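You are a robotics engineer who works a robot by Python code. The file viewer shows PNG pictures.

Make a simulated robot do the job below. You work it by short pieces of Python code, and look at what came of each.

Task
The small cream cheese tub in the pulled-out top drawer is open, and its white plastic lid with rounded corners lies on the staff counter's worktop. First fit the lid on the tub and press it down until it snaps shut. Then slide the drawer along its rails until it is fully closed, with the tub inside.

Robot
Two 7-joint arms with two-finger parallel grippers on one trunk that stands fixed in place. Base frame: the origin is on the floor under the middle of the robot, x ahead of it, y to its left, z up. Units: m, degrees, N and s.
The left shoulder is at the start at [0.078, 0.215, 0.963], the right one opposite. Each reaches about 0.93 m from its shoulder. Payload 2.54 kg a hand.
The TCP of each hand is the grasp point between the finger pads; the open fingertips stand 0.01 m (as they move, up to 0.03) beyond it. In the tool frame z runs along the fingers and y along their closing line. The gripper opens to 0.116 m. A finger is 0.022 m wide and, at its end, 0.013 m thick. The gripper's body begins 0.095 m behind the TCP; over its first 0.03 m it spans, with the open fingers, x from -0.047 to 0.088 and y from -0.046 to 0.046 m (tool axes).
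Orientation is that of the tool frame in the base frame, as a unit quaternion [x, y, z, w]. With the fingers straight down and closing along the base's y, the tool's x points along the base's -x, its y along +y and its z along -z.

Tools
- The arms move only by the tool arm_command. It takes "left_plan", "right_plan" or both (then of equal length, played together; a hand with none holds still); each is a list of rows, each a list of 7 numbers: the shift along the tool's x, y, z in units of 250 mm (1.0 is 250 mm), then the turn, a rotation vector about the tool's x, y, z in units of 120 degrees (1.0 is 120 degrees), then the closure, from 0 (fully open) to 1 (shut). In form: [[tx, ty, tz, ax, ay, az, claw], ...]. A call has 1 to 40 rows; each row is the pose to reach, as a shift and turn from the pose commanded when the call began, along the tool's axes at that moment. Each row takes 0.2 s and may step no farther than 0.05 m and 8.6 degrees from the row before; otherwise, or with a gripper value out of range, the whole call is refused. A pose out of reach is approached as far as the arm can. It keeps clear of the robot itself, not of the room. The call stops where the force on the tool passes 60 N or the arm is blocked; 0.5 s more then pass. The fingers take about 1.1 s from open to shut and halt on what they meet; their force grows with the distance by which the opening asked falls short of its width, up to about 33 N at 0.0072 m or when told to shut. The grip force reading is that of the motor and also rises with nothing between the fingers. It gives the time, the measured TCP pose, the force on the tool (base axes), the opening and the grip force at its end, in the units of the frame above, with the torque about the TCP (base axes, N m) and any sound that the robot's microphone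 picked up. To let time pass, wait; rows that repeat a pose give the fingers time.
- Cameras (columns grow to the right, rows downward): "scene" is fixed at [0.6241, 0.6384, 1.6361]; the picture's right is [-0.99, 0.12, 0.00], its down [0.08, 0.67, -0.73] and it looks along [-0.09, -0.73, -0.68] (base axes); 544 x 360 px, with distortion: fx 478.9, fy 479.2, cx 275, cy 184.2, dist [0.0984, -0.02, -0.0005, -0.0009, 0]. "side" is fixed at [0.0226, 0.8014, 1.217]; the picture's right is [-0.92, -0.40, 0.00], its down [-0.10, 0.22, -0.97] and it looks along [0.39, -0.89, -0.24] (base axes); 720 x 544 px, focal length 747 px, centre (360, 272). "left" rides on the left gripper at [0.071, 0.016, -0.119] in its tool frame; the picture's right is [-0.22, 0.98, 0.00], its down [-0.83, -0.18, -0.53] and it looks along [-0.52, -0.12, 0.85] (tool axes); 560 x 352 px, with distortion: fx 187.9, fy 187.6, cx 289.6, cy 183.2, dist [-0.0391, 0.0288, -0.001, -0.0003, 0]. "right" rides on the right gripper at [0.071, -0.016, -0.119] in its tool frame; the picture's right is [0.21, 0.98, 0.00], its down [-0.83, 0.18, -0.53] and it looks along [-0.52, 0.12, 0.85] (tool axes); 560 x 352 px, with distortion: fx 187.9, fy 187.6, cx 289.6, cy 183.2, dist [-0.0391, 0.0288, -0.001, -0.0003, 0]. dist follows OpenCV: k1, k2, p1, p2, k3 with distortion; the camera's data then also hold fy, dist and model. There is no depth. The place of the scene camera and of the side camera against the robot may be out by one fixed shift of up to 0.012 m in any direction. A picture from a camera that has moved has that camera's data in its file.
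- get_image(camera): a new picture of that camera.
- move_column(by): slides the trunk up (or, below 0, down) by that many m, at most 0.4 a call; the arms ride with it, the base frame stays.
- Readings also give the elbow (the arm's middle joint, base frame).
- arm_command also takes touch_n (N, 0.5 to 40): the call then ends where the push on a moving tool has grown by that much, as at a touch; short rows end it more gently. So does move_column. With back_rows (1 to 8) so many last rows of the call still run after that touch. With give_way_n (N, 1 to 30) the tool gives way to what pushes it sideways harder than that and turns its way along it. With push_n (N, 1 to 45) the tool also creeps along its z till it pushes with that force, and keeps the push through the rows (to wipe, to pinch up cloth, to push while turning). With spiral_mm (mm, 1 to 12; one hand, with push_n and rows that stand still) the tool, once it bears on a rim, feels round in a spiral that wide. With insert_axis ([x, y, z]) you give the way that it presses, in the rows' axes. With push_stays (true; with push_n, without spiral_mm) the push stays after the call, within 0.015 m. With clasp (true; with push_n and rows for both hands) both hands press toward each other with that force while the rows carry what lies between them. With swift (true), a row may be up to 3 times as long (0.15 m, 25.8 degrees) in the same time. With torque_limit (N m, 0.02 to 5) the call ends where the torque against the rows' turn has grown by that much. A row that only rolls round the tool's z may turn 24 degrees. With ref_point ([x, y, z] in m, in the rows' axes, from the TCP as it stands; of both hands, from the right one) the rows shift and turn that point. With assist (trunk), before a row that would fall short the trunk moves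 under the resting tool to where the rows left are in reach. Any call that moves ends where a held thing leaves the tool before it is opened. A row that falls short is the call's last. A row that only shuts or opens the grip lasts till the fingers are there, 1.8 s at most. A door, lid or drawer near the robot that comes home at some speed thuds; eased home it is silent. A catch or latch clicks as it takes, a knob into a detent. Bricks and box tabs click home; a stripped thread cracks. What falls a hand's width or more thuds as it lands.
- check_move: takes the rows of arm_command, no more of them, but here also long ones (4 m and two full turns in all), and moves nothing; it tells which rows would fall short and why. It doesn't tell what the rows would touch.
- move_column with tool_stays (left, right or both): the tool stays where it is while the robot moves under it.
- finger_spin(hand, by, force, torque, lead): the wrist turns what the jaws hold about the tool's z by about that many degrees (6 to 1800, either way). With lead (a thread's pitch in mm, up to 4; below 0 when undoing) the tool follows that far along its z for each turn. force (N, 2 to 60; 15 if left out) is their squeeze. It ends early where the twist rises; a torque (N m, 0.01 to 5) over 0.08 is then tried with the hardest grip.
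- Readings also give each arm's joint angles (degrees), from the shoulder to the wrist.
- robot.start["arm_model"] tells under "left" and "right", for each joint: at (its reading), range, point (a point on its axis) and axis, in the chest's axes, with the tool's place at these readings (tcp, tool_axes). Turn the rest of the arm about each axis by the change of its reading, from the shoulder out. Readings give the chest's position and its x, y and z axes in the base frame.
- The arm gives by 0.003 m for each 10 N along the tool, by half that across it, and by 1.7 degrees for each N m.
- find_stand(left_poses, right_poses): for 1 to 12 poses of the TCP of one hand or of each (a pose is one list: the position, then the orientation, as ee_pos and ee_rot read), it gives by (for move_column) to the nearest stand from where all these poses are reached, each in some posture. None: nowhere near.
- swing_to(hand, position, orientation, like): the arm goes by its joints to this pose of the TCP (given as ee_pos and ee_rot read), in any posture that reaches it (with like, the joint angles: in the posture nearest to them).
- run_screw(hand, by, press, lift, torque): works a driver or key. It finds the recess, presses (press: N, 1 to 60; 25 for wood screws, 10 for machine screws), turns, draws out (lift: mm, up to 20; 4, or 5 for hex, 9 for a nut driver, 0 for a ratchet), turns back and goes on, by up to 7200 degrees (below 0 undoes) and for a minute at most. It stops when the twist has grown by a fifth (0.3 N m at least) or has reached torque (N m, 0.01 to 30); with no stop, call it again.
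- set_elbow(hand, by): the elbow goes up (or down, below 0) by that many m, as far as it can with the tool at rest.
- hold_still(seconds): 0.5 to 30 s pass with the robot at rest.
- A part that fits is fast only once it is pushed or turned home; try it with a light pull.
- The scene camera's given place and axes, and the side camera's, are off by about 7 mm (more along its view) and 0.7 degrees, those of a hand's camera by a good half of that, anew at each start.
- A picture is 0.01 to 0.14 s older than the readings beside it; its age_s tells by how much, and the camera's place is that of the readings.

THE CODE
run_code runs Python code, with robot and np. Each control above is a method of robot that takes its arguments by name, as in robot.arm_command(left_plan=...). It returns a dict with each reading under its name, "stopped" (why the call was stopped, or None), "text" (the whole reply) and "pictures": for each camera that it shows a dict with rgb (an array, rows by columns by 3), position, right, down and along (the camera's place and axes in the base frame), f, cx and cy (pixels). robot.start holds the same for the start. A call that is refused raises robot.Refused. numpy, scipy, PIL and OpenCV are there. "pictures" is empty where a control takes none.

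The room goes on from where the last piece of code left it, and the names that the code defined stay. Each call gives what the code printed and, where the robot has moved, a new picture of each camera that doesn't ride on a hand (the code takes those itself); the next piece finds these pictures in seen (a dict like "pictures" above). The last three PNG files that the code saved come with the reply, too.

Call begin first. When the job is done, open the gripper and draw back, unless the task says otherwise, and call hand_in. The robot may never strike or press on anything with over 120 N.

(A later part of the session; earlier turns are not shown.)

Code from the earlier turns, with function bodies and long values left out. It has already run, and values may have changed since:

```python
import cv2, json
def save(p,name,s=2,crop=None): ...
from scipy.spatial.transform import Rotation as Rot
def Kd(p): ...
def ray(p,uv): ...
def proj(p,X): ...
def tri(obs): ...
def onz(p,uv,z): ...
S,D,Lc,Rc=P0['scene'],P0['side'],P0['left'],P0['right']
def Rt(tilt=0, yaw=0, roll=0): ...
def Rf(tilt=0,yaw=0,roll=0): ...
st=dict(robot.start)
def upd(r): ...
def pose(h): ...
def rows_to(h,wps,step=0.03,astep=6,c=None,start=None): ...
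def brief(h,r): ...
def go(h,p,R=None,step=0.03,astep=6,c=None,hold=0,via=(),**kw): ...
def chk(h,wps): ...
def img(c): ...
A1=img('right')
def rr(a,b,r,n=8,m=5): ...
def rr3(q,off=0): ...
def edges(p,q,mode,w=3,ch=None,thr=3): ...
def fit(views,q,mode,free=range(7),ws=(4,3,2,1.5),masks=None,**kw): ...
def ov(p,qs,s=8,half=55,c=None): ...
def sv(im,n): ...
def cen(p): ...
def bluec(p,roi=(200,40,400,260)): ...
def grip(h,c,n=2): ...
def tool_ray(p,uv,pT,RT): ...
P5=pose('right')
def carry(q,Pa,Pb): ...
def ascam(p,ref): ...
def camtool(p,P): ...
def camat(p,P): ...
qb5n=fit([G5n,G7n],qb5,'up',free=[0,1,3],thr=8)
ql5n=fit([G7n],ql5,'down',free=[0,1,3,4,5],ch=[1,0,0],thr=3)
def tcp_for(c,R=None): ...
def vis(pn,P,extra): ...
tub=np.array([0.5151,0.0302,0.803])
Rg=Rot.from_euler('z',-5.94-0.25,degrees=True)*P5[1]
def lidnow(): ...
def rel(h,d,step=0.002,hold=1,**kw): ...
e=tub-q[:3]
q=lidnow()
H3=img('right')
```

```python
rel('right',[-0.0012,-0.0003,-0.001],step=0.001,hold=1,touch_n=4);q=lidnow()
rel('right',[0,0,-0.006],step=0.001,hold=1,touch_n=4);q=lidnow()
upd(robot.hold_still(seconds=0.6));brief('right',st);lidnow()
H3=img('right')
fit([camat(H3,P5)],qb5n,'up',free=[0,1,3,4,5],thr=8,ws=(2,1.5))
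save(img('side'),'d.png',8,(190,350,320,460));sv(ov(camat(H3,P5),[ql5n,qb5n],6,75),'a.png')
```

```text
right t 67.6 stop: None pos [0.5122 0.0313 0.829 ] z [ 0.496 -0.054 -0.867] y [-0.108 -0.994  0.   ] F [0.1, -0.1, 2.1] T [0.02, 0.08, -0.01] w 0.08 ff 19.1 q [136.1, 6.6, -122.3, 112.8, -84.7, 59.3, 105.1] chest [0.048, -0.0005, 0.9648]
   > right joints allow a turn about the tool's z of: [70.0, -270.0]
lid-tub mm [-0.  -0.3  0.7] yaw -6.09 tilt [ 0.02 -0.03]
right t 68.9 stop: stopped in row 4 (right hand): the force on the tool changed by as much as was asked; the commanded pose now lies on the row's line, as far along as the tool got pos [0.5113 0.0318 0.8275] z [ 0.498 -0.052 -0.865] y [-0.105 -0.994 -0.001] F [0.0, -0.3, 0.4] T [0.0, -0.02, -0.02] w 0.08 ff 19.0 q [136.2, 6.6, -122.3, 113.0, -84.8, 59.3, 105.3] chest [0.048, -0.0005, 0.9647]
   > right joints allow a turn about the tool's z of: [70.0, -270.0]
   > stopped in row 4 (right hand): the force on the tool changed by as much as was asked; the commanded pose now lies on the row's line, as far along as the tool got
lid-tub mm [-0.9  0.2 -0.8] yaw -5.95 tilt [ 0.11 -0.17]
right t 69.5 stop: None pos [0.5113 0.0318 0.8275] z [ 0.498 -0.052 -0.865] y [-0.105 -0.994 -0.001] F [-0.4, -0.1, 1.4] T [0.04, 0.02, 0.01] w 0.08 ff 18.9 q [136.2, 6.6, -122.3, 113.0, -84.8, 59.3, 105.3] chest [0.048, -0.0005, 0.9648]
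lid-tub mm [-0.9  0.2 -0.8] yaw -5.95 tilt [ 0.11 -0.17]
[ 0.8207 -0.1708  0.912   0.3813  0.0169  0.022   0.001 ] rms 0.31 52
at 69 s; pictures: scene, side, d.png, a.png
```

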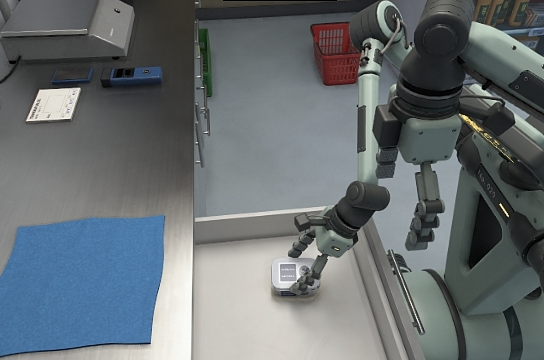

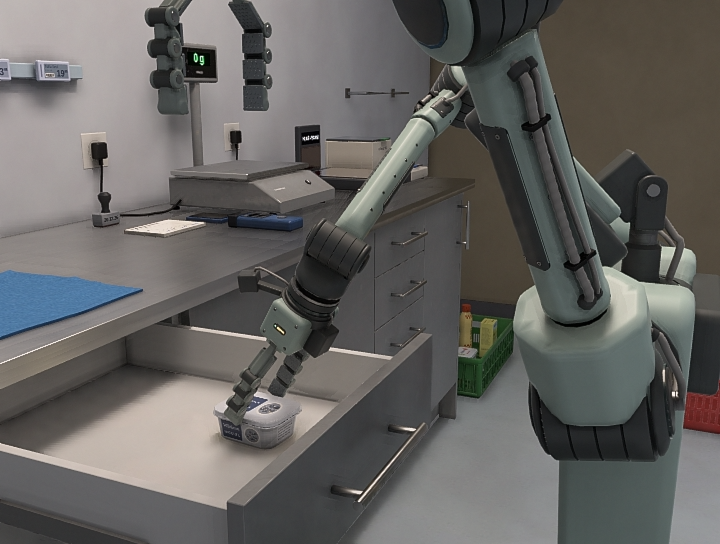

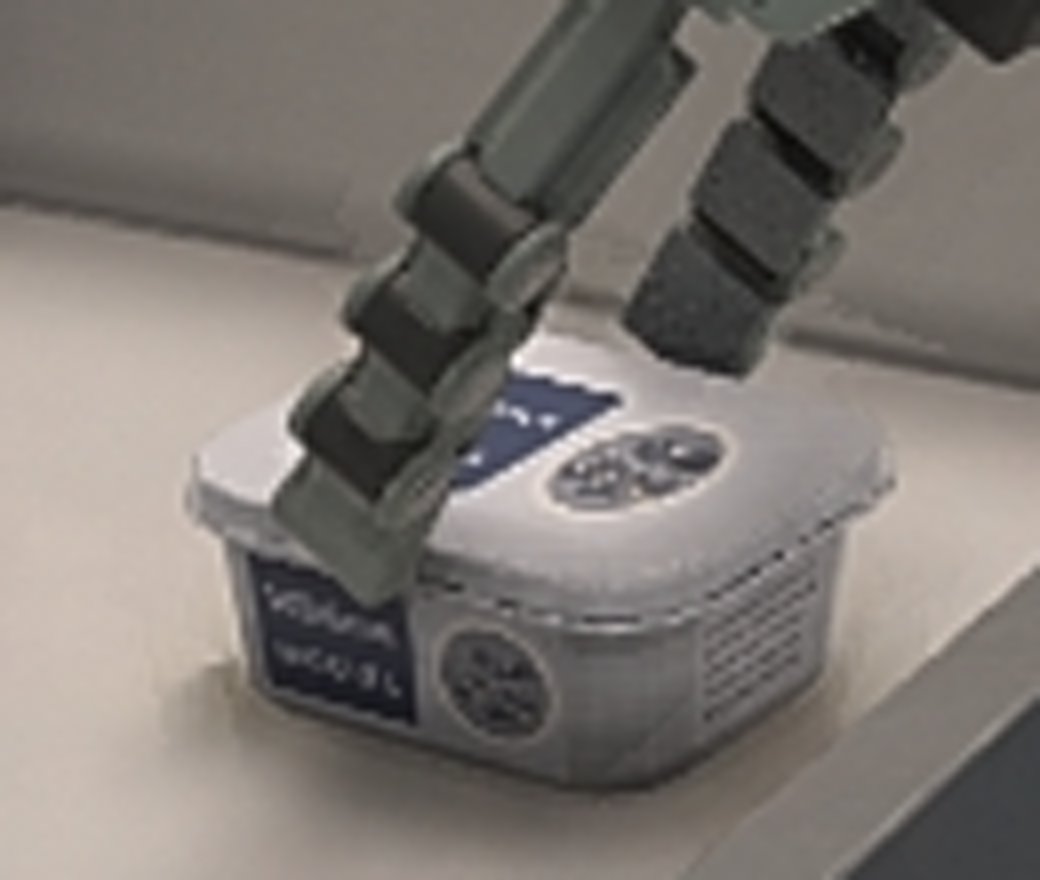

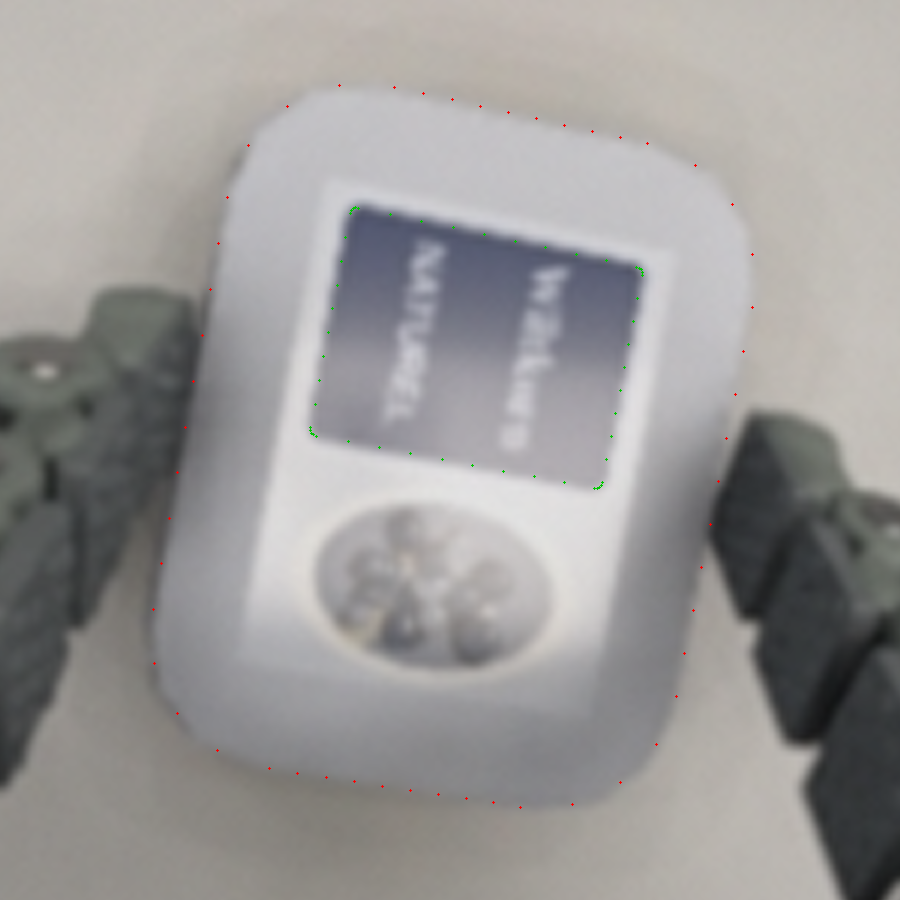

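```python
grip('right',1-0.098/0.116,3)
rel('right',[-0.003,0,0.05],step=0.01)
upd(robot.hold_still(seconds=0.5))
H4=img('right');PH4=pose('right');H4n=camat(H4,PH4)
qb4=fit([H4n],np.r_[tub[:2]+0.0155*np.array([np.cos(-.104),np.sin(-.104)]),0.802,-5.9,0.0168,0.0219,0.001],'up',free=[0,1,3],thr=8)
print('lid centre',qb4[:2]-0.0155*np.array([np.cos(np.radians(qb4[3])),np.sin(np.radians(qb4[3]))]))
D4=img('side');S4=img('scene')
save(D4,'d.png',8,(190,350,320,460));sv(ov(H4n,[qb4],6,75),'a.png')
```

```text
right t 70.6 stop: None pos [0.5113 0.0318 0.8275] z [ 0.498 -0.052 -0.865] y [-0.105 -0.994 -0.001] F [-0.3, -0.6, -1.0] T [0.03, -0.01, 0.0] w 0.0976 ff 0.0 q [136.2, 6.6, -122.2, 113.0, -84.8, 59.3, 105.3] chest [0.0481, -0.0005, 0.9648]
   > right joints allow a turn about the tool's z of: [70.0, -270.0]
   > heard: snap
right t 72.2 stop: None pos [0.5085 0.0328 0.8775] z [ 0.498 -0.052 -0.865] y [-0.105 -0.994 -0.001] F [0.1, -0.4, 1.5] T [-0.02, -0.01, 0.0] w 0.0976 ff 0.1 q [139.4, 9.3, -118.1, 111.0, -78.9, 63.9, 99.3] chest [0.0481, -0.0005, 0.9648]
   > right joints allow a turn about the tool's z of: [100.0, -270.0]
[ 5.2910e-01  2.9300e-02  8.0200e-01 -5.8487e+00  1.6800e-02  2.1900e-02
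  1.0000e-03] rms 0.28 52
lid centre [0.51367479 0.03089243]
at 73 s; pictures: scene, side, d.png, a.png
```

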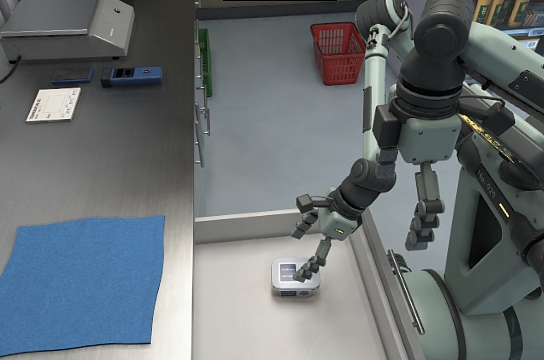

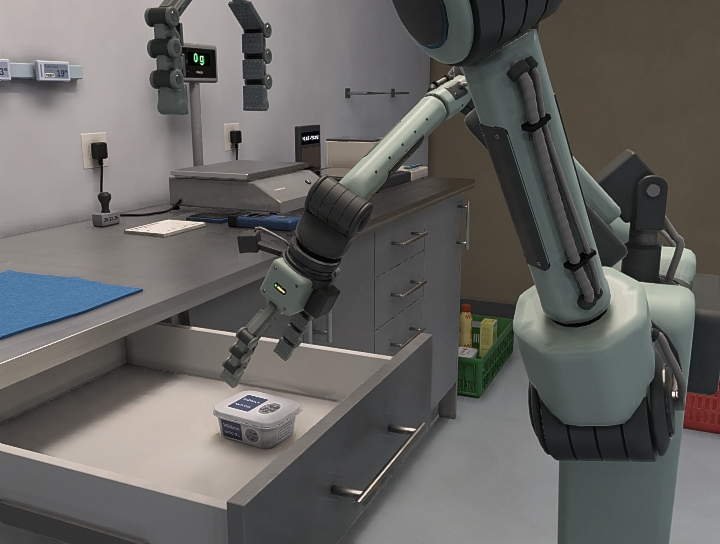

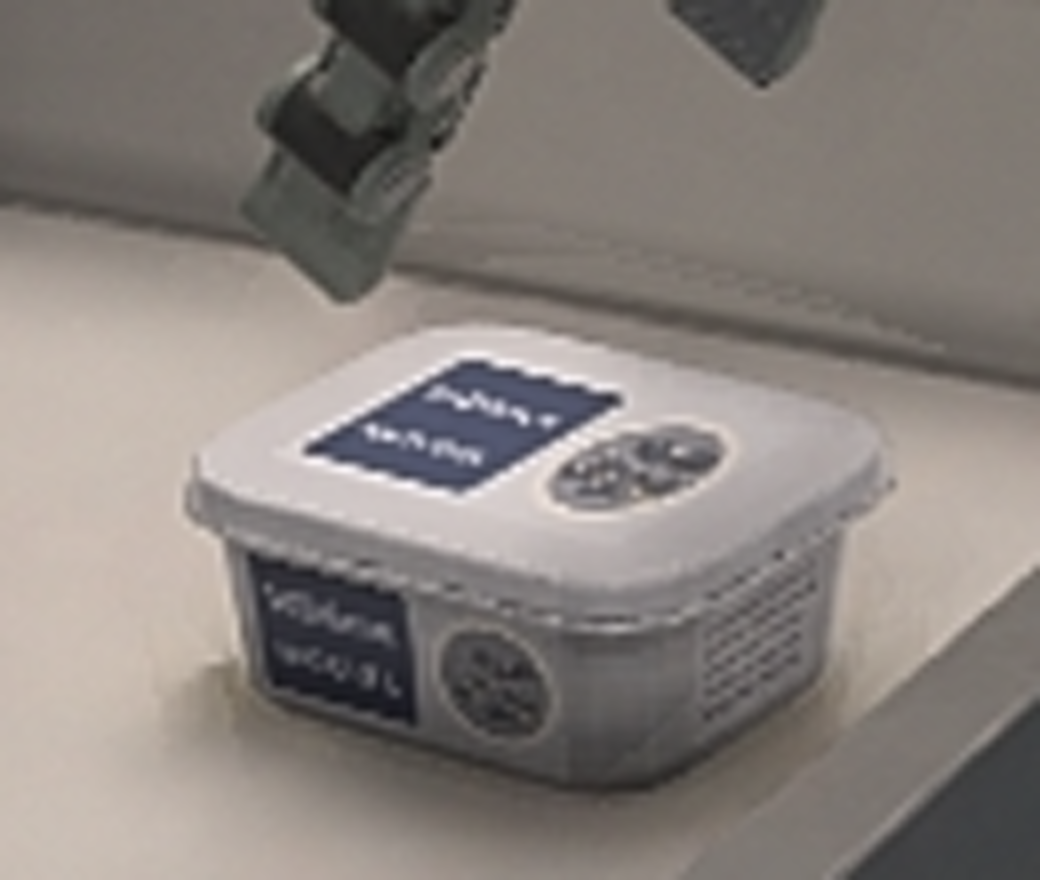

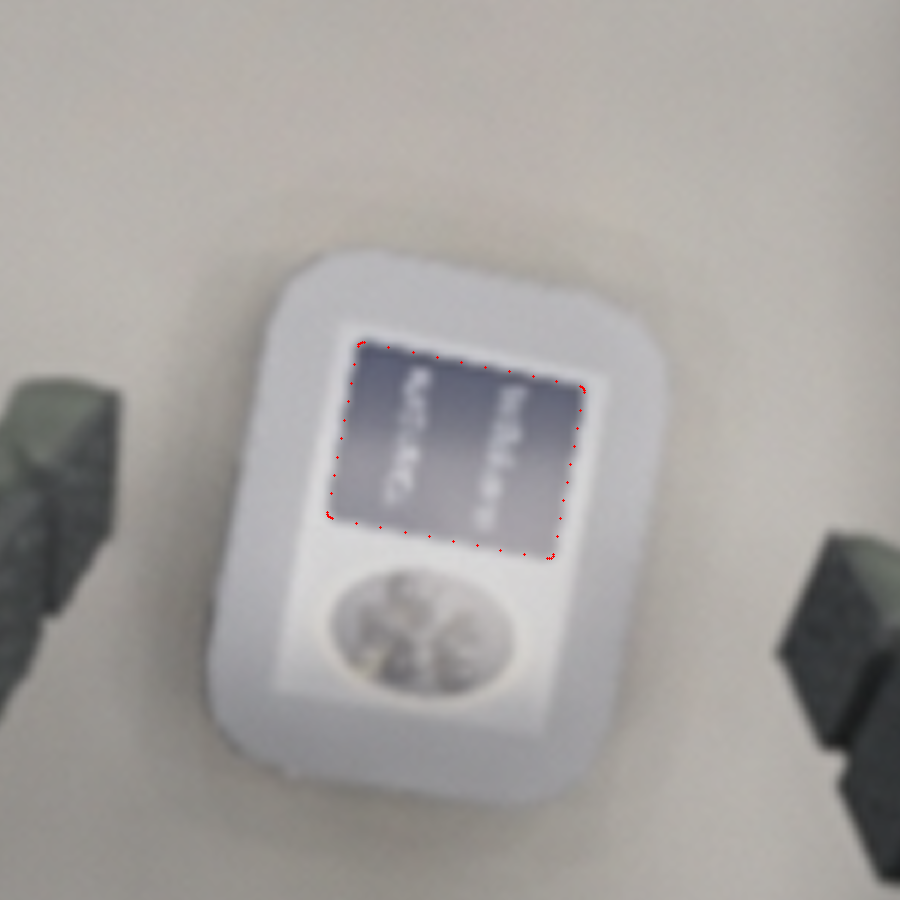

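```python
Rv=Rf(0,-6)
go('right',[0.5155,0.0318,0.89],Rv,step=0.01,astep=4)
grip('right',1.0,2)
go('right',[0.5155,0.0318,0.852],Rv,step=0.008,hold=1,touch_n=4)
go('right',[0.5155,0.0318,0.822],Rv,step=0.002,touch_n=3)
upd(robot.hold_still(seconds=0.5));brief('right',st);z_before=pose('right')[0][2]
save(img('side'),'d.png',8,(190,350,320,460))
```

```text
right t 74.8 stop: None pos [0.5156 0.0299 0.8912] z [-0.004  0.002 -1.   ] y [-0.104 -0.995 -0.002] F [1.6, 0.0, 0.9] T [0.0, 0.02, -0.01] w 0.0976 ff 0.1 q [127.0, 11.9, -112.0, 87.1, -52.6, 81.1, 71.0] chest [0.048, -0.0006, 0.9645]
   > right joints allow a turn about the tool's z of: [120.0, -250.0]
right t 76.3 stop: None pos [0.5155 0.0301 0.891 ] z [-0.004 -0.006 -1.   ] y [-0.104 -0.995  0.006] F [0.5, -0.8, -0.2] T [0.04, 0.0, -0.02] w 0.0 ff 28.0 q [127.0, 11.6, -112.1, 87.0, -52.6, 81.4, 71.1] chest [0.0481, -0.0005, 0.9645]
   > right joints allow a turn about the tool's z of: [120.0, -250.0]
right t 78.3 stop: None pos [0.5154 0.0326 0.8521] z [ 0.004 -0.    -1.   ] y [-0.11  -0.994 -0.   ] F [0.5, 0.3, -0.2] T [0.0, -0.01, -0.03] w 0.0 ff 27.5 q [124.4, 11.6, -113.8, 89.8, -55.5, 76.7, 73.3] chest [0.048, -0.0006, 0.9645]
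   > right joints allow a turn about the tool's z of: [120.0, -250.0]
right t 80.9 stop: stopped in row 10 (right hand): the force on the tool changed by as much as was asked; the commanded pose now lies on the row's line, as far along as the tool got pos [0.5158 0.0313 0.8366] z [ 0.     0.002 -1.   ] y [-0.106 -0.994 -0.002] F [1.0, 0.5, 1.2] T [-0.03, -0.03, -0.01] w 0.0 ff 26.7 q [123.2, 11.6, -114.5, 90.6, -56.6, 75.3, 73.4] chest [0.0481, -0.0005, 0.9645]
   > right joints allow a turn about the tool's z of: [120.0, -250.0]
   > stopped in row 10 (right hand): the force on the tool changed by as much as was asked; the commanded pose now lies on the row's line, as far along as the tool got
right t 81.4 stop: None pos [0.5158 0.0313 0.8366] z [ 0.     0.002 -1.   ] y [-0.106 -0.994 -0.002] F [-0.7, -0.9, 0.9] T [-0.01, 0.01, 0.01] w 0.0 ff 27.3 q [123.2, 11.6, -114.5, 90.6, -56.6, 75.3, 73.4] chest [0.0481, -0.0005, 0.9645]
at 81 s; pictures: scene, side, d.png
```

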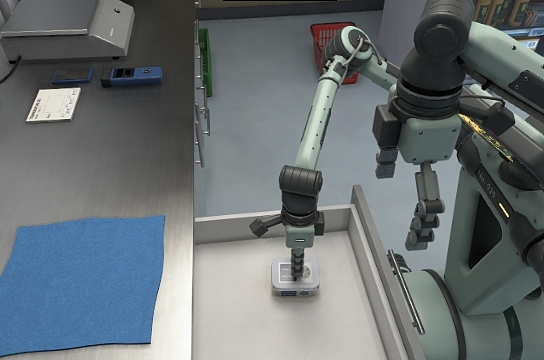

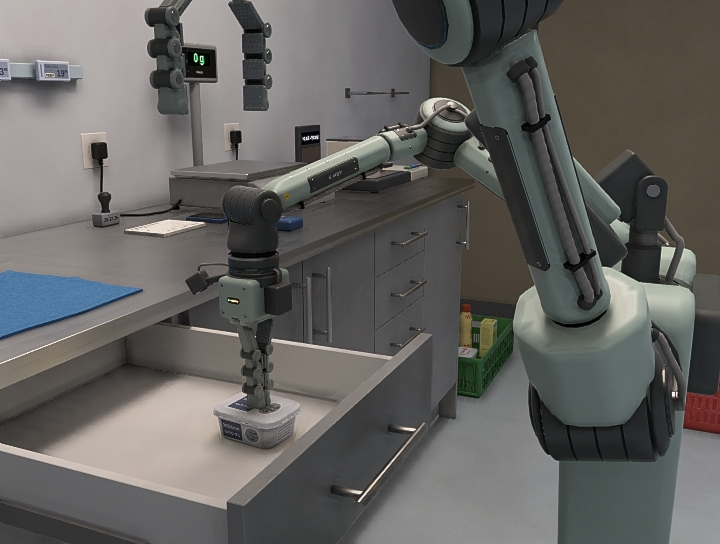

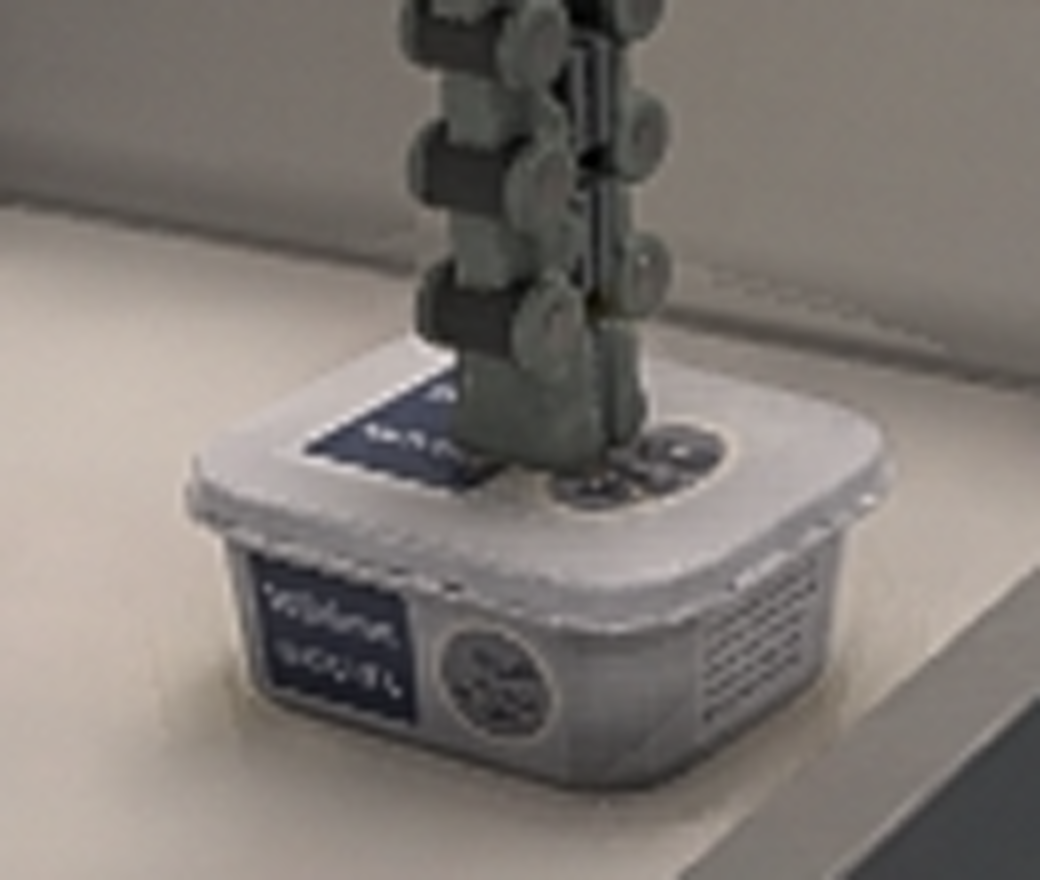

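```python
for i in range(6):
    r=upd(robot.arm_command(right_plan=[[0,0,0.001/0.25,0,0,0,1],[0,0,0.002/0.25,0,0,0,1]]+[[0,0,0.002/0.25,0,0,0,1]]*3))
    print(r['right_ee_pos'],r['right_force'],r['right_torque'],r['stopped'],[l for l in r['text'].split('\n') if 'heard' in l])
    if r['right_force'][2]>22: break
D5=img('side');save(D5,'d.png',8,(190,350,320,460))
r=upd(robot.arm_command(right_plan=[[0,0,-0.004*k/0.25,0,0,0,1] for k in range(1,7)]));brief('right',r)
```

```text
[0.5158, 0.0313, 0.8364] [0.2, -0.8, 4.4] [-0.01, 0.01, 0.01] None []
[0.5157, 0.0313, 0.8363] [0.4, -1.1, 8.2] [-0.03, 0.03, 0.01] None []
[0.5157, 0.0314, 0.8362] [-0.7, -1.2, 12.3] [-0.06, 0.01, 0.01] None []
[0.5157, 0.0314, 0.8361] [-1.2, -1.7, 15.2] [-0.06, 0.04, 0.03] None []
[0.5143, 0.0323, 0.8348] [-0.8, -2.4, 18.8] [-0.07, 0.08, 0.0] None []
[0.5144, 0.0323, 0.8348] [-4.1, -3.1, 23.1] [-0.06, 0.11, 0.01] None []
right t 89.6 stop: None pos [0.5145 0.0334 0.848 ] z [ 0.002 -0.    -1.   ] y [-0.104 -0.995 -0.   ] F [0.3, 0.0, -0.4] T [0.02, -0.01, 0.02] w 0.0 ff 27.5 q [124.0, 11.8, -113.6, 90.1, -56.0, 76.7, 73.2] chest [0.0465, 0.0008, 0.9628]
   > right joints allow a turn about the tool's z of: [120.0, -250.0]
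at 90 s; pictures: scene, side, d.png
```

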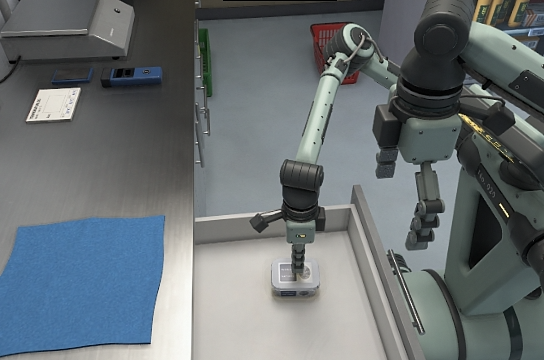

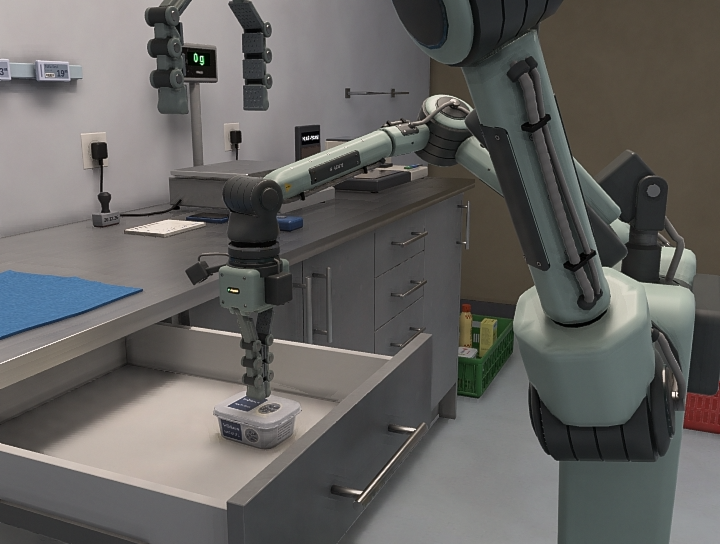

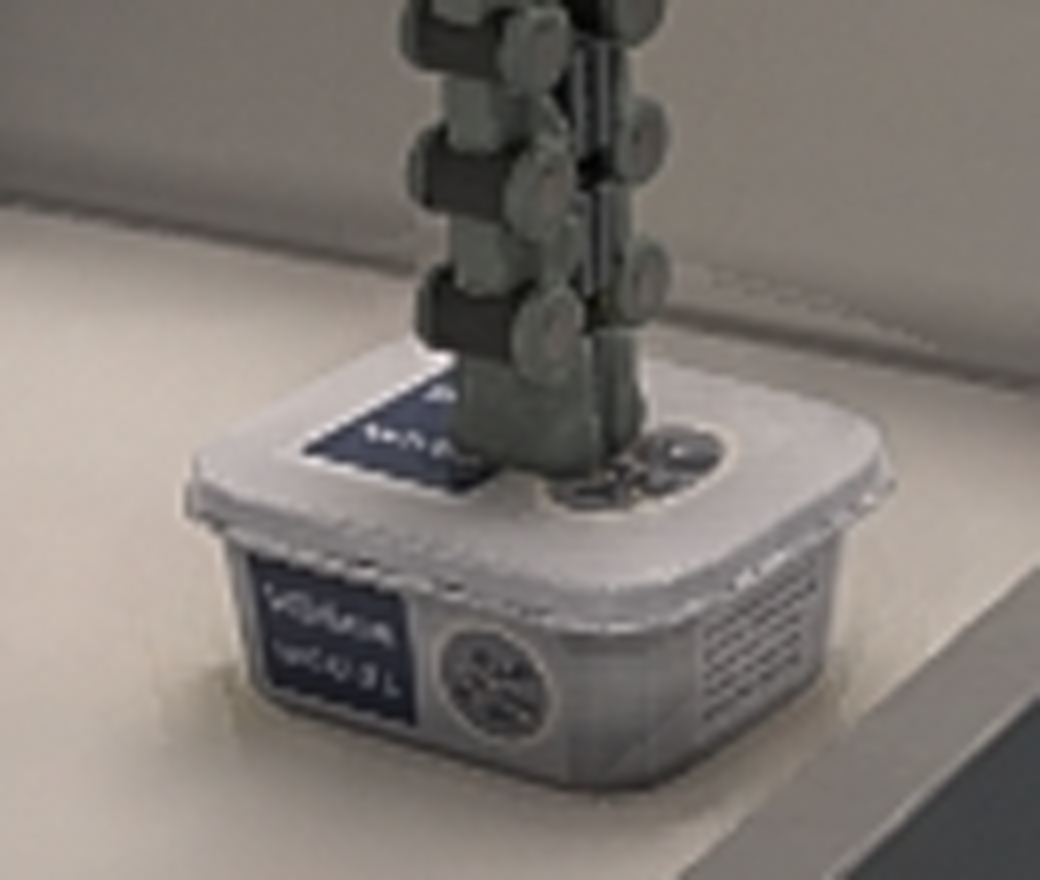

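```python
go('right',[0.5155,0.032,0.865],Rv,step=0.01)
grip('right',1-0.098/0.116,2)
go('right',[0.5155,0.032,0.835],Rv,step=0.008,hold=1,touch_n=4)
go('right',[0.5155,0.032,0.820],Rv,step=0.003,hold=1,touch_n=3)
save(img('side'),'d.png',8,(190,350,320,460));save(img('right'),'a.png',4,(170,80,410,280))
```

```text
right t 90.3 stop: None pos [0.5167 0.0305 0.8667] z [ 0.002  0.002 -1.   ] y [-0.104 -0.995 -0.002] F [-0.3, 0.7, -0.1] T [-0.01, -0.02, 0.01] w 0.0 ff 27.8 q [124.9, 12.0, -112.7, 88.8, -55.0, 78.7, 72.3] chest [0.0465, 0.0008, 0.9628]
   > right joints allow a turn about the tool's z of: [120.0, -250.0]
right t 91.8 stop: None pos [0.5171 0.0304 0.8666] z [-0.006  0.002 -1.   ] y [-0.104 -0.995 -0.002] F [-0.4, -0.1, -0.2] T [0.02, -0.01, 0.01] w 0.0985 ff 0.0 q [124.6, 12.0, -112.6, 88.4, -54.7, 79.0, 72.0] chest [0.0465, 0.0008, 0.9628]
   > right joints allow a turn about the tool's z of: [120.0, -250.0]
right t 93.4 stop: None pos [0.5145 0.0333 0.8321] z [ 0.002 -0.002 -1.   ] y [-0.106 -0.994  0.002] F [0.1, 0.4, 0.3] T [0.0, -0.01, 0.01] w 0.0985 ff 0.1 q [122.6, 11.6, -114.2, 90.8, -57.3, 75.3, 73.9] chest [0.0466, 0.0008, 0.9628]
   > right joints allow a turn about the tool's z of: [120.0, -250.0]
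right t 94.8 stop: None pos [0.5162 0.0316 0.8222] z [ 0.002 -0.    -1.   ] y [-0.106 -0.994 -0.   ] F [-0.3, 0.2, -0.4] T [0.01, 0.02, 0.0] w 0.0985 ff 0.0 q [121.7, 11.8, -114.8, 91.3, -58.2, 74.2, 74.2] chest [0.0465, 0.0008, 0.9628]
   > right joints allow a turn about the tool's z of: [120.0, -250.0]
at 95 s; pictures: scene, side, d.png, a.png
```

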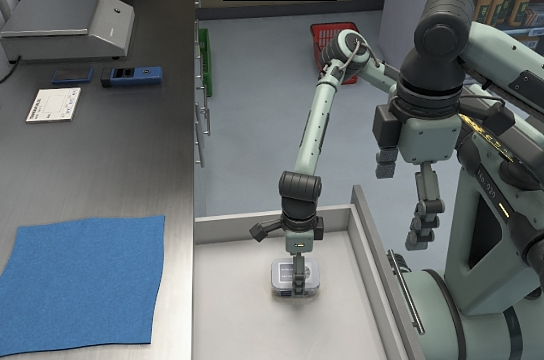

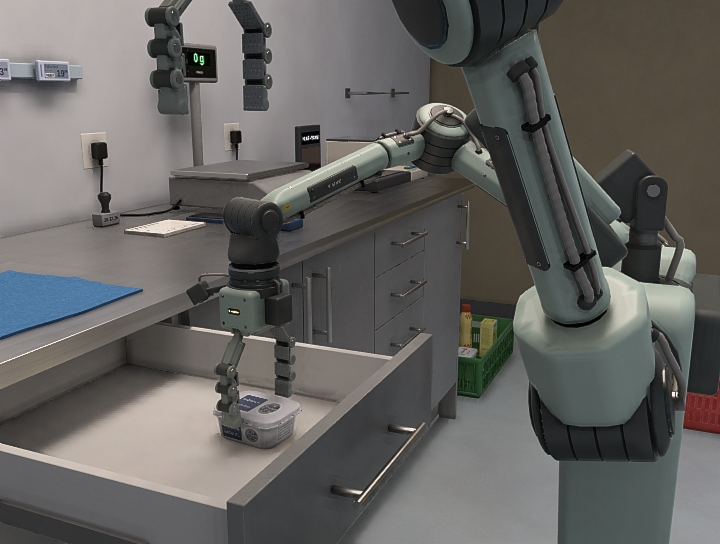

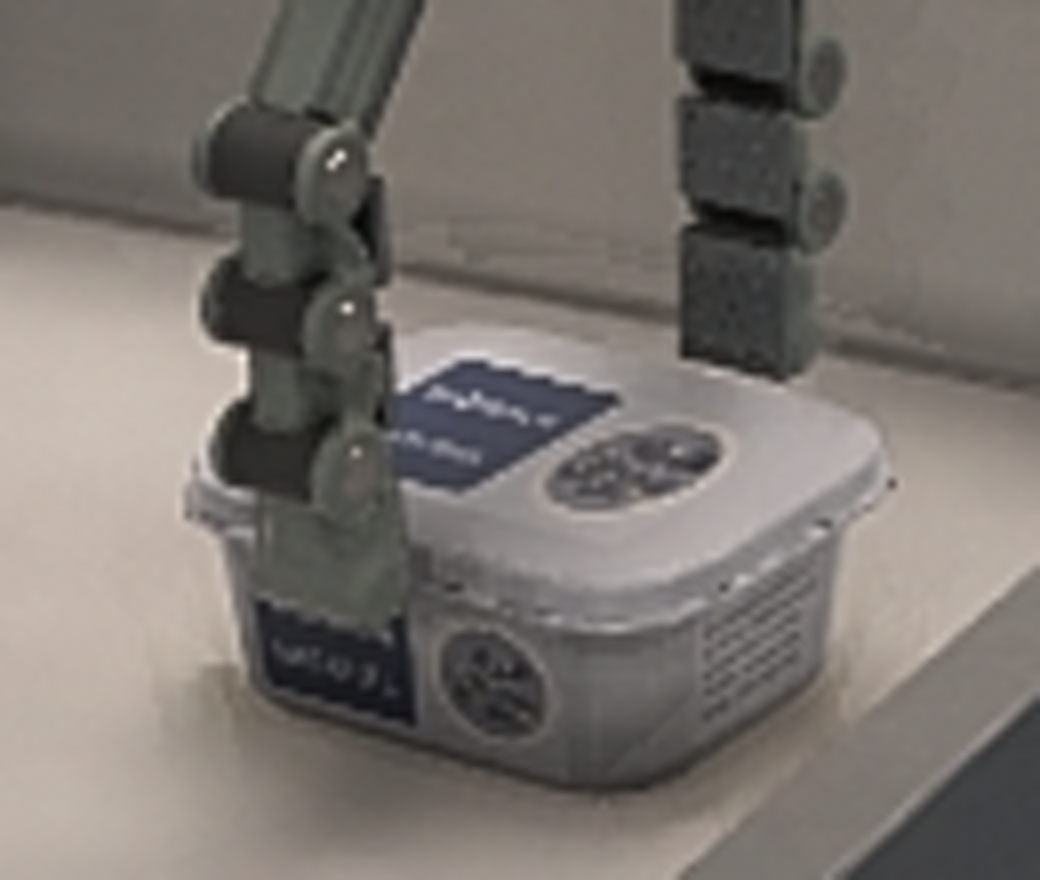

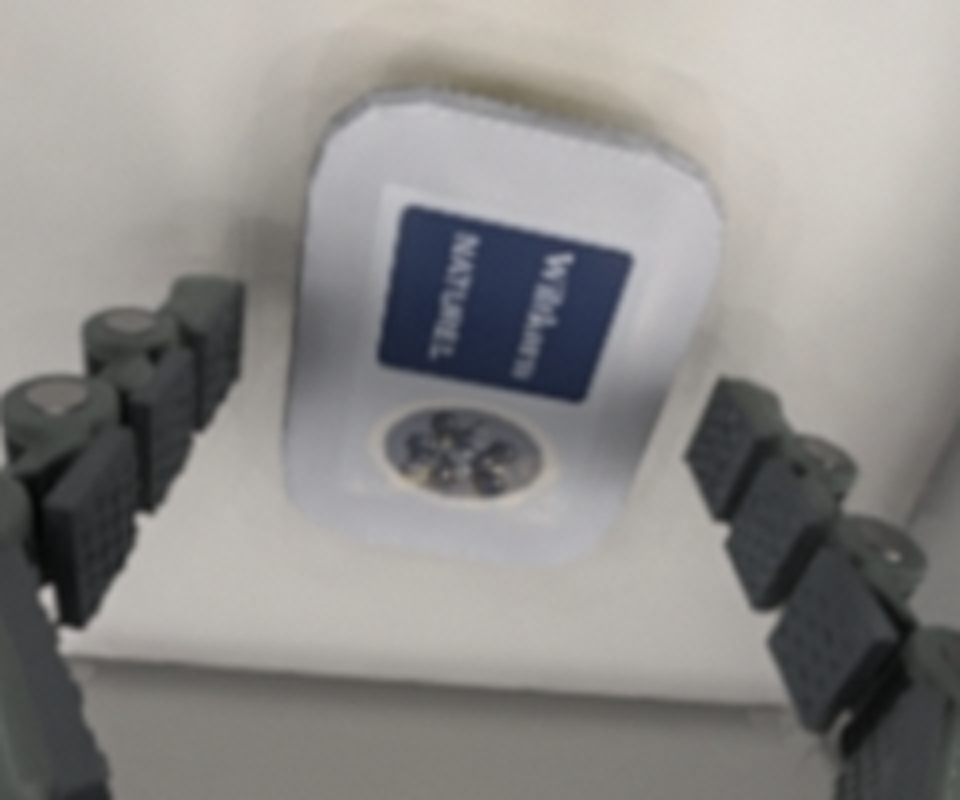

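```python
rel('right',[-0.0005,0,-0.002],step=0.002,hold=1)
grip('right',1-0.0765/0.116,3)
upd(robot.hold_still(seconds=1.0));brief('right',st);zg=pose('right')[0].copy()
Da=img('side')
rel('right',[0,0,0.007],step=0.001,hold=1)
upd(robot.hold_still(seconds=1.0));brief('right',st)
Db=img('side')
sv(np.hstack([cv2.resize(d['rgb'][370:465,200:315],None,fx=6,fy=6,interpolation=cv2.INTER_CUBIC) for d in (Da,Db)]),'d.png')
```

```text
right t 95.5 stop: None pos [0.5166 0.0325 0.8193] z [ 0.002 -0.    -1.   ] y [-0.106 -0.994 -0.   ] F [-0.3, -1.2, -0.5] T [0.02, 0.02, 0.01] w 0.0985 ff 0.0 q [121.6, 11.8, -114.9, 91.4, -58.3, 74.0, 74.2] chest [0.0465, 0.0008, 0.9628]
   > right joints allow a turn about the tool's z of: [120.0, -250.0]
right t 97.1 stop: None pos [0.5166 0.0324 0.8195] z [ 0.002 -0.002 -1.   ] y [-0.106 -0.994  0.002] F [0.3, 0.0, -0.2] T [0.04, 0.0, 0.0] w 0.0802 ff 12.5 q [121.6, 11.7, -114.9, 91.3, -58.3, 74.1, 74.2] chest [0.0465, 0.0008, 0.9628]
   > right joints allow a turn about the tool's z of: [120.0, -250.0]
right t 98.1 stop: None pos [0.5166 0.0324 0.8195] z [ 0.002 -0.002 -1.   ] y [-0.106 -0.994  0.002] F [0.8, -0.3, 0.3] T [-0.04, 0.0, -0.02] w 0.0802 ff 12.0 q [121.6, 11.7, -114.9, 91.3, -58.3, 74.1, 74.2] chest [0.0465, 0.0008, 0.9628]
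right t 100.1 stop: None pos [0.5158 0.0297 0.8257] z [ 0.002 -0.002 -1.   ] y [-0.106 -0.994  0.002] F [-0.3, -0.5, -2.4] T [-0.02, 0.03, 0.01] w 0.0802 ff 12.0 q [122.0, 11.8, -114.5, 91.2, -57.9, 74.7, 74.1] chest [0.0466, 0.0008, 0.9628]
   > right joints allow a turn about the tool's z of: [120.0, -250.0]
right t 101.1 stop: None pos [0.5159 0.0297 0.8261] z [ 0.002 -0.002 -1.   ] y [-0.106 -0.994  0.002] F [-1.0, 0.0, -2.1] T [-0.02, 0.03, -0.01] w 0.0802 ff 12.1 q [122.0, 11.8, -114.5, 91.2, -57.9, 74.7, 74.0] chest [0.0466, 0.0008, 0.9628]
at 101 s; pictures: scene, side, d.png
```

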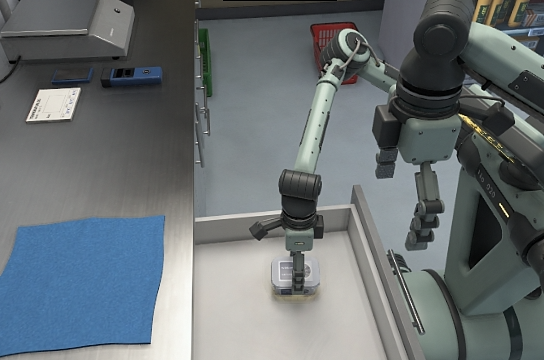

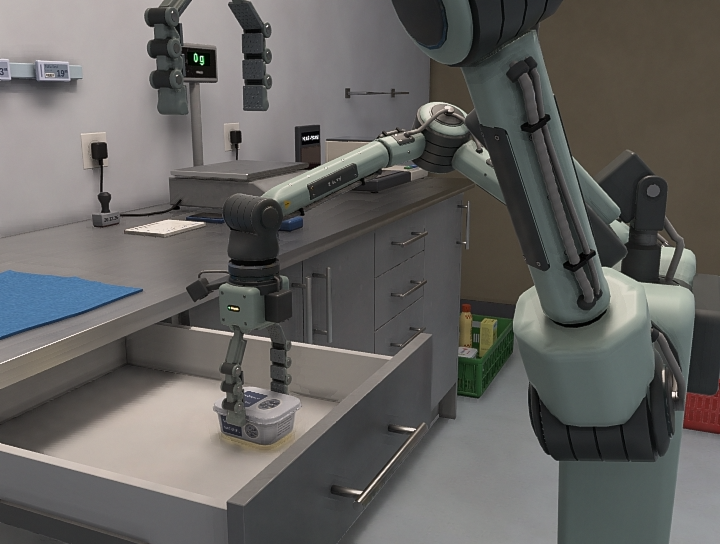

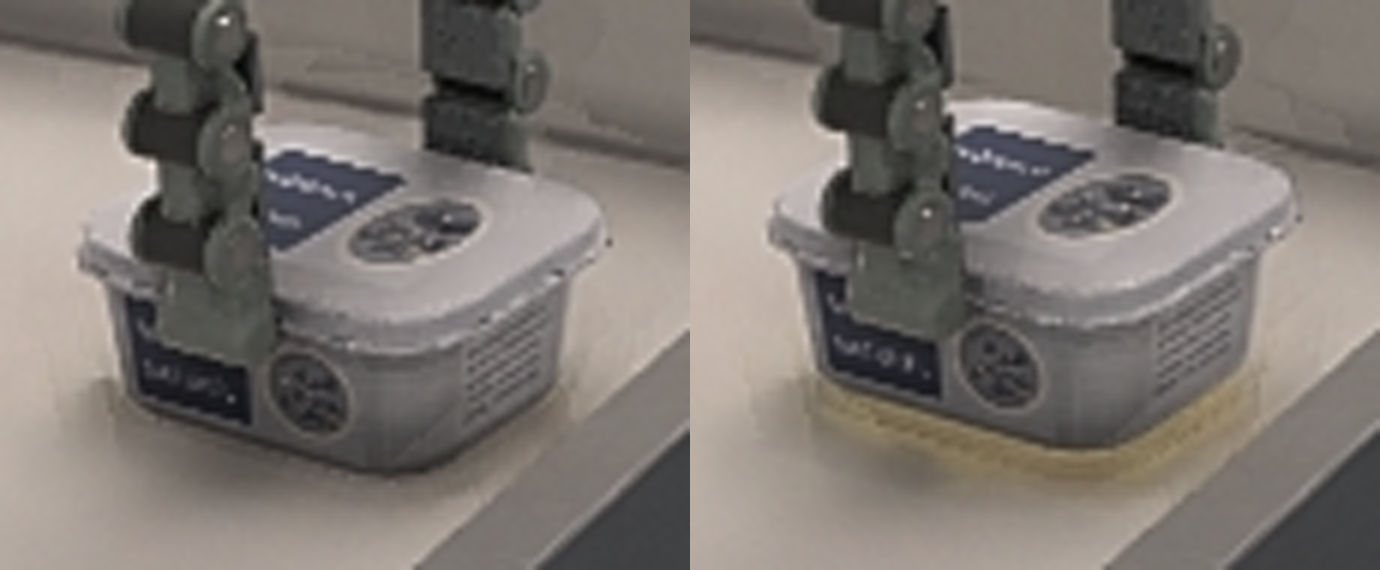

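```python
rel('right',[0,0.001,-0.012],step=0.001,hold=0,touch_n=5)
upd(robot.hold_still(seconds=0.6));brief('right',st)
grip('right',1-0.10/0.116,3)
rel('right',[0,0,0.04],step=0.008,hold=0)
go('right',[0.52,0.02,0.98],Rf(20,0),step=0.02,astep=4)
Dc=img('side');A2=img('right')
sv(np.hstack([cv2.resize(d['rgb'][370:465,200:315],None,fx=6,fy=6,interpolation=cv2.INTER_CUBIC) for d in (D4,Dc)]),'d.png');save(A2,'r.png')
```

```text
right t 103.4 stop: stopped in row 9 (right hand): the force on the tool changed by as much as was asked; the commanded pose now lies on the row's line, as far along as the tool got pos [0.5162 0.0337 0.8212] z [ 0.002 -0.002 -1.   ] y [-0.106 -0.994  0.002] F [1.0, 0.1, 0.6] T [-0.03, -0.01, 0.0] w 0.0802 ff 11.9 q [121.5, 11.6, -114.8, 91.2, -58.3, 74.2, 74.3] chest [0.0465, 0.0008, 0.9628]
   > right joints allow a turn about the tool's z of: [120.0, -250.0]
   > stopped in row 9 (right hand): the force on the tool changed by as much as was asked; the commanded pose now lies on the row's line, as far along as the tool got
right t 104.0 stop: None pos [0.5162 0.0337 0.8212] z [ 0.002 -0.002 -1.   ] y [-0.106 -0.994  0.002] F [-1.1, -0.1, 0.2] T [-0.02, 0.02, -0.03] w 0.0802 ff 12.0 q [121.5, 11.6, -114.8, 91.2, -58.3, 74.2, 74.3] chest [0.0465, 0.0008, 0.9628]
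right t 105.2 stop: None pos [0.5157 0.0337 0.8211] z [ 0.002 -0.002 -1.   ] y [-0.106 -0.994  0.002] F [0.4, 0.2, 0.6] T [-0.04, 0.02, 0.01] w 0.1001 ff 0.0 q [121.5, 11.6, -114.8, 91.3, -58.4, 74.2, 74.3] chest [0.0465, 0.0008, 0.9628]
   > right joints allow a turn about the tool's z of: [120.0, -250.0]
right t 106.8 stop: None pos [0.5156 0.0305 0.8628] z [ 0.002 -0.002 -1.   ] y [-0.106 -0.994  0.002] F [-0.6, 0.2, 0.4] T [-0.01, -0.01, 0.0] w 0.1001 ff 0.0 q [124.2, 12.2, -112.3, 89.3, -55.9, 78.6, 72.9] chest [0.0465, 0.0008, 0.9628]
   > right joints allow a turn about the tool's z of: [120.0, -250.0]
right t 108.5 stop: None pos [0.5204 0.0214 0.9774] z [ 0.343  0.006 -0.939] y [-0.001 -1.    -0.006] F [0.6, -0.6, -0.9] T [-0.02, 0.03, 0.02] w 0.1001 ff 0.0 q [138.6, 16.1, -108.9, 96.1, -63.1, 77.8, 72.7] chest [0.0466, 0.0007, 0.9624]
   > right joints allow a turn about the tool's z of: [130.0, -250.0]
at 108 s; pictures: scene, side, d.png, r.png
```

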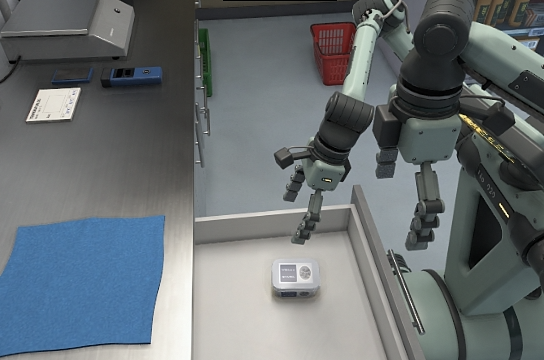

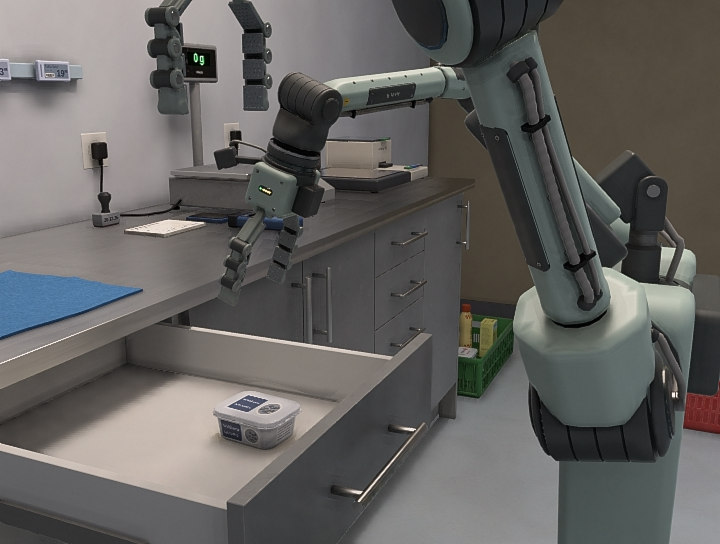

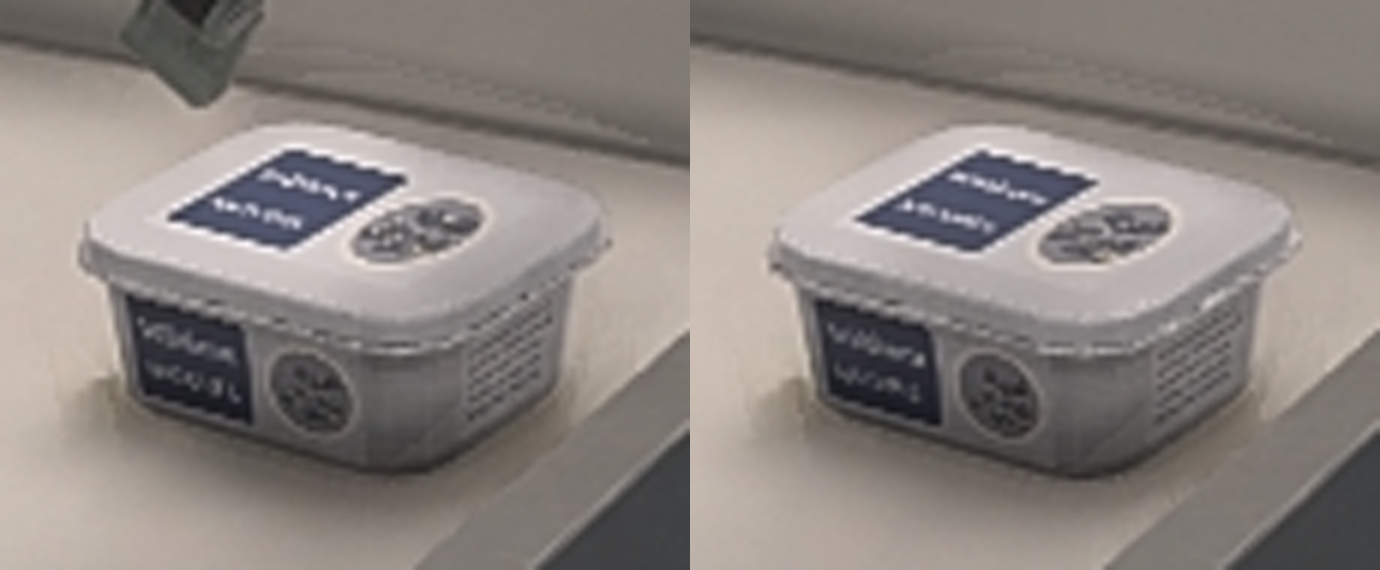

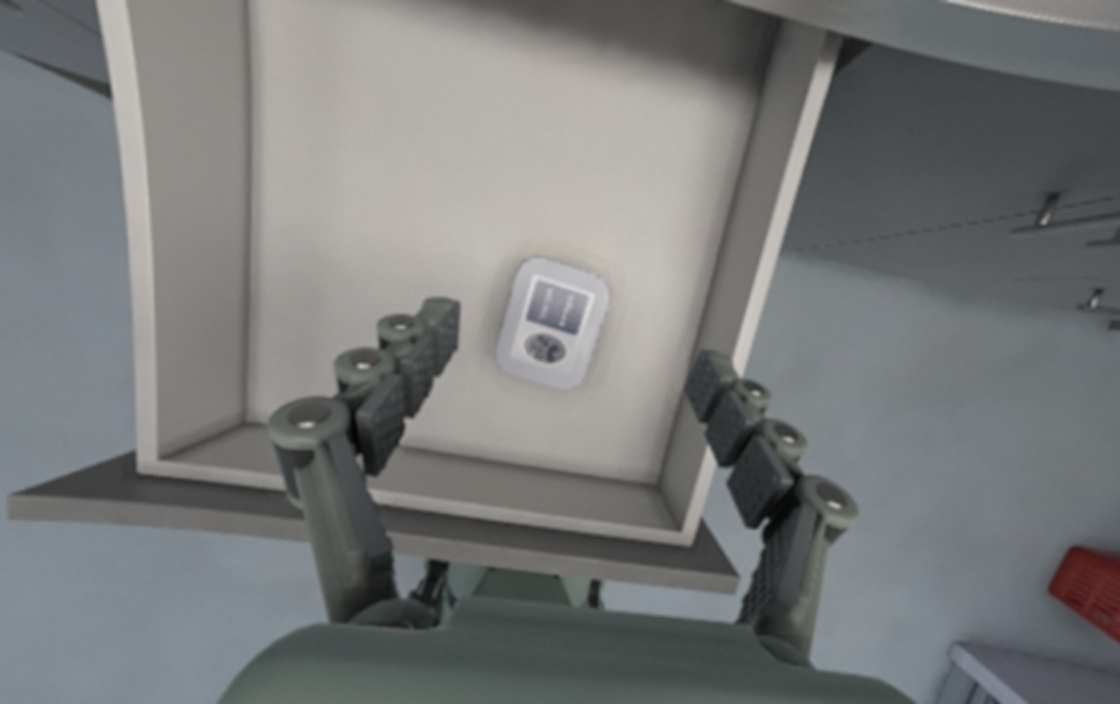

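```python
yh=0.08
wps=[([0.40,0.03,0.98],Rf(5,0)),([0.262,yh,0.96],Rf(0,0)),([0.262,yh,0.821],Rf(0,0)),([0.45,yh,0.821],Rf(0,0)),([0.50,yh,0.821],Rf(20,0)),([0.70,yh,0.821],Rf(20,0))]
chk('right',wps)
print('cabinet face',tri([(D,(376,231)),(A1,(0,0))]) if 0 else '')
for uv in [(530,240),(530,297)]: print(onz(A1,(uv[0]/2,uv[1]/2),0.86).round(3),onz(A1,(uv[0]/2,uv[1]/2),0.1).round(3))
print('front top corners', onz(A2,(738/2,590/2),0.872).round(3), onz(A2,(10/2,517/2),0.872).round(3))
```

```text
right hand would fall short: row 6, 7, 8, 9 (row 6: the arm would meet the robot's body; short by 0.011 m and 0.0 degrees; another posture of the arm reaches the last pose; with assist the robot looks for a place from which the rows are in reach)
cabinet face 
[ 0.718 -0.125  0.86 ] [ 0.922 -0.065  0.1  ]
[ 0.666 -0.135  0.86 ] [ 0.76  -0.095  0.1  ]
front top corners [ 0.341 -0.151  0.872] [0.338 0.336 0.872]
at 108 s; pictures: scene, side
```

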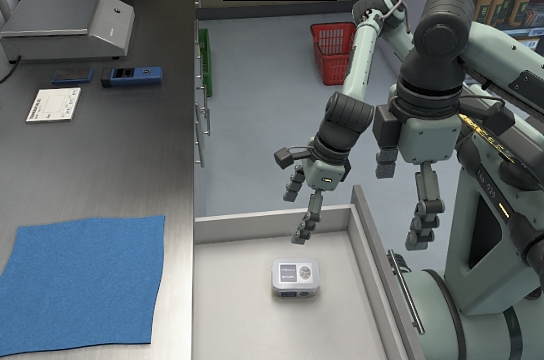

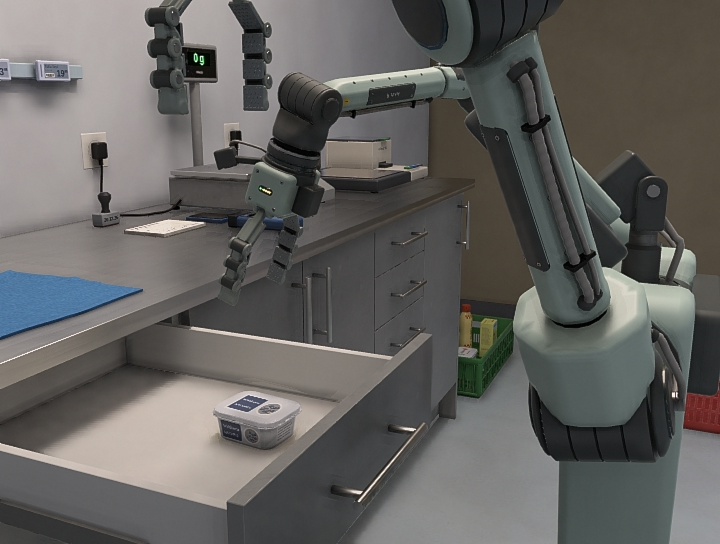

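```python
for x0,yh,t0 in [(0.268,0.08,0),(0.268,0.05,0),(0.268,0.05,-5),(0.268,0.08,-8),(0.31,0.08,0)]:
    z0=0.821 if x0<0.3 else 0.872
    wps=[([0.40,0.03,0.96],Rf(0,0)),([x0,yh,0.93],Rf(t0,0)),([x0,yh,z0],Rf(t0,0)),([0.45,yh,z0],Rf(t0,0)),([0.50,yh,0.821],Rf(20,0)),([0.70,yh,0.821],Rf(20,0))]
    print(x0,yh,t0);chk('right',wps)
```

```text
0.268 0.08 0
every row is in reach
0.268 0.05 0
right hand would fall short: row 6 (row 6: the arm would meet the robot's body; short by 0.01 m and 0.0 degrees; another posture of the arm reaches the last pose; with assist the robot looks for a place from which the rows are in reach)
0.268 0.05 -5
every row is in reach
0.268 0.08 -8
every row is in reach
0.31 0.08 0
every row is in reach
at 108 s; pictures: scene, side
```

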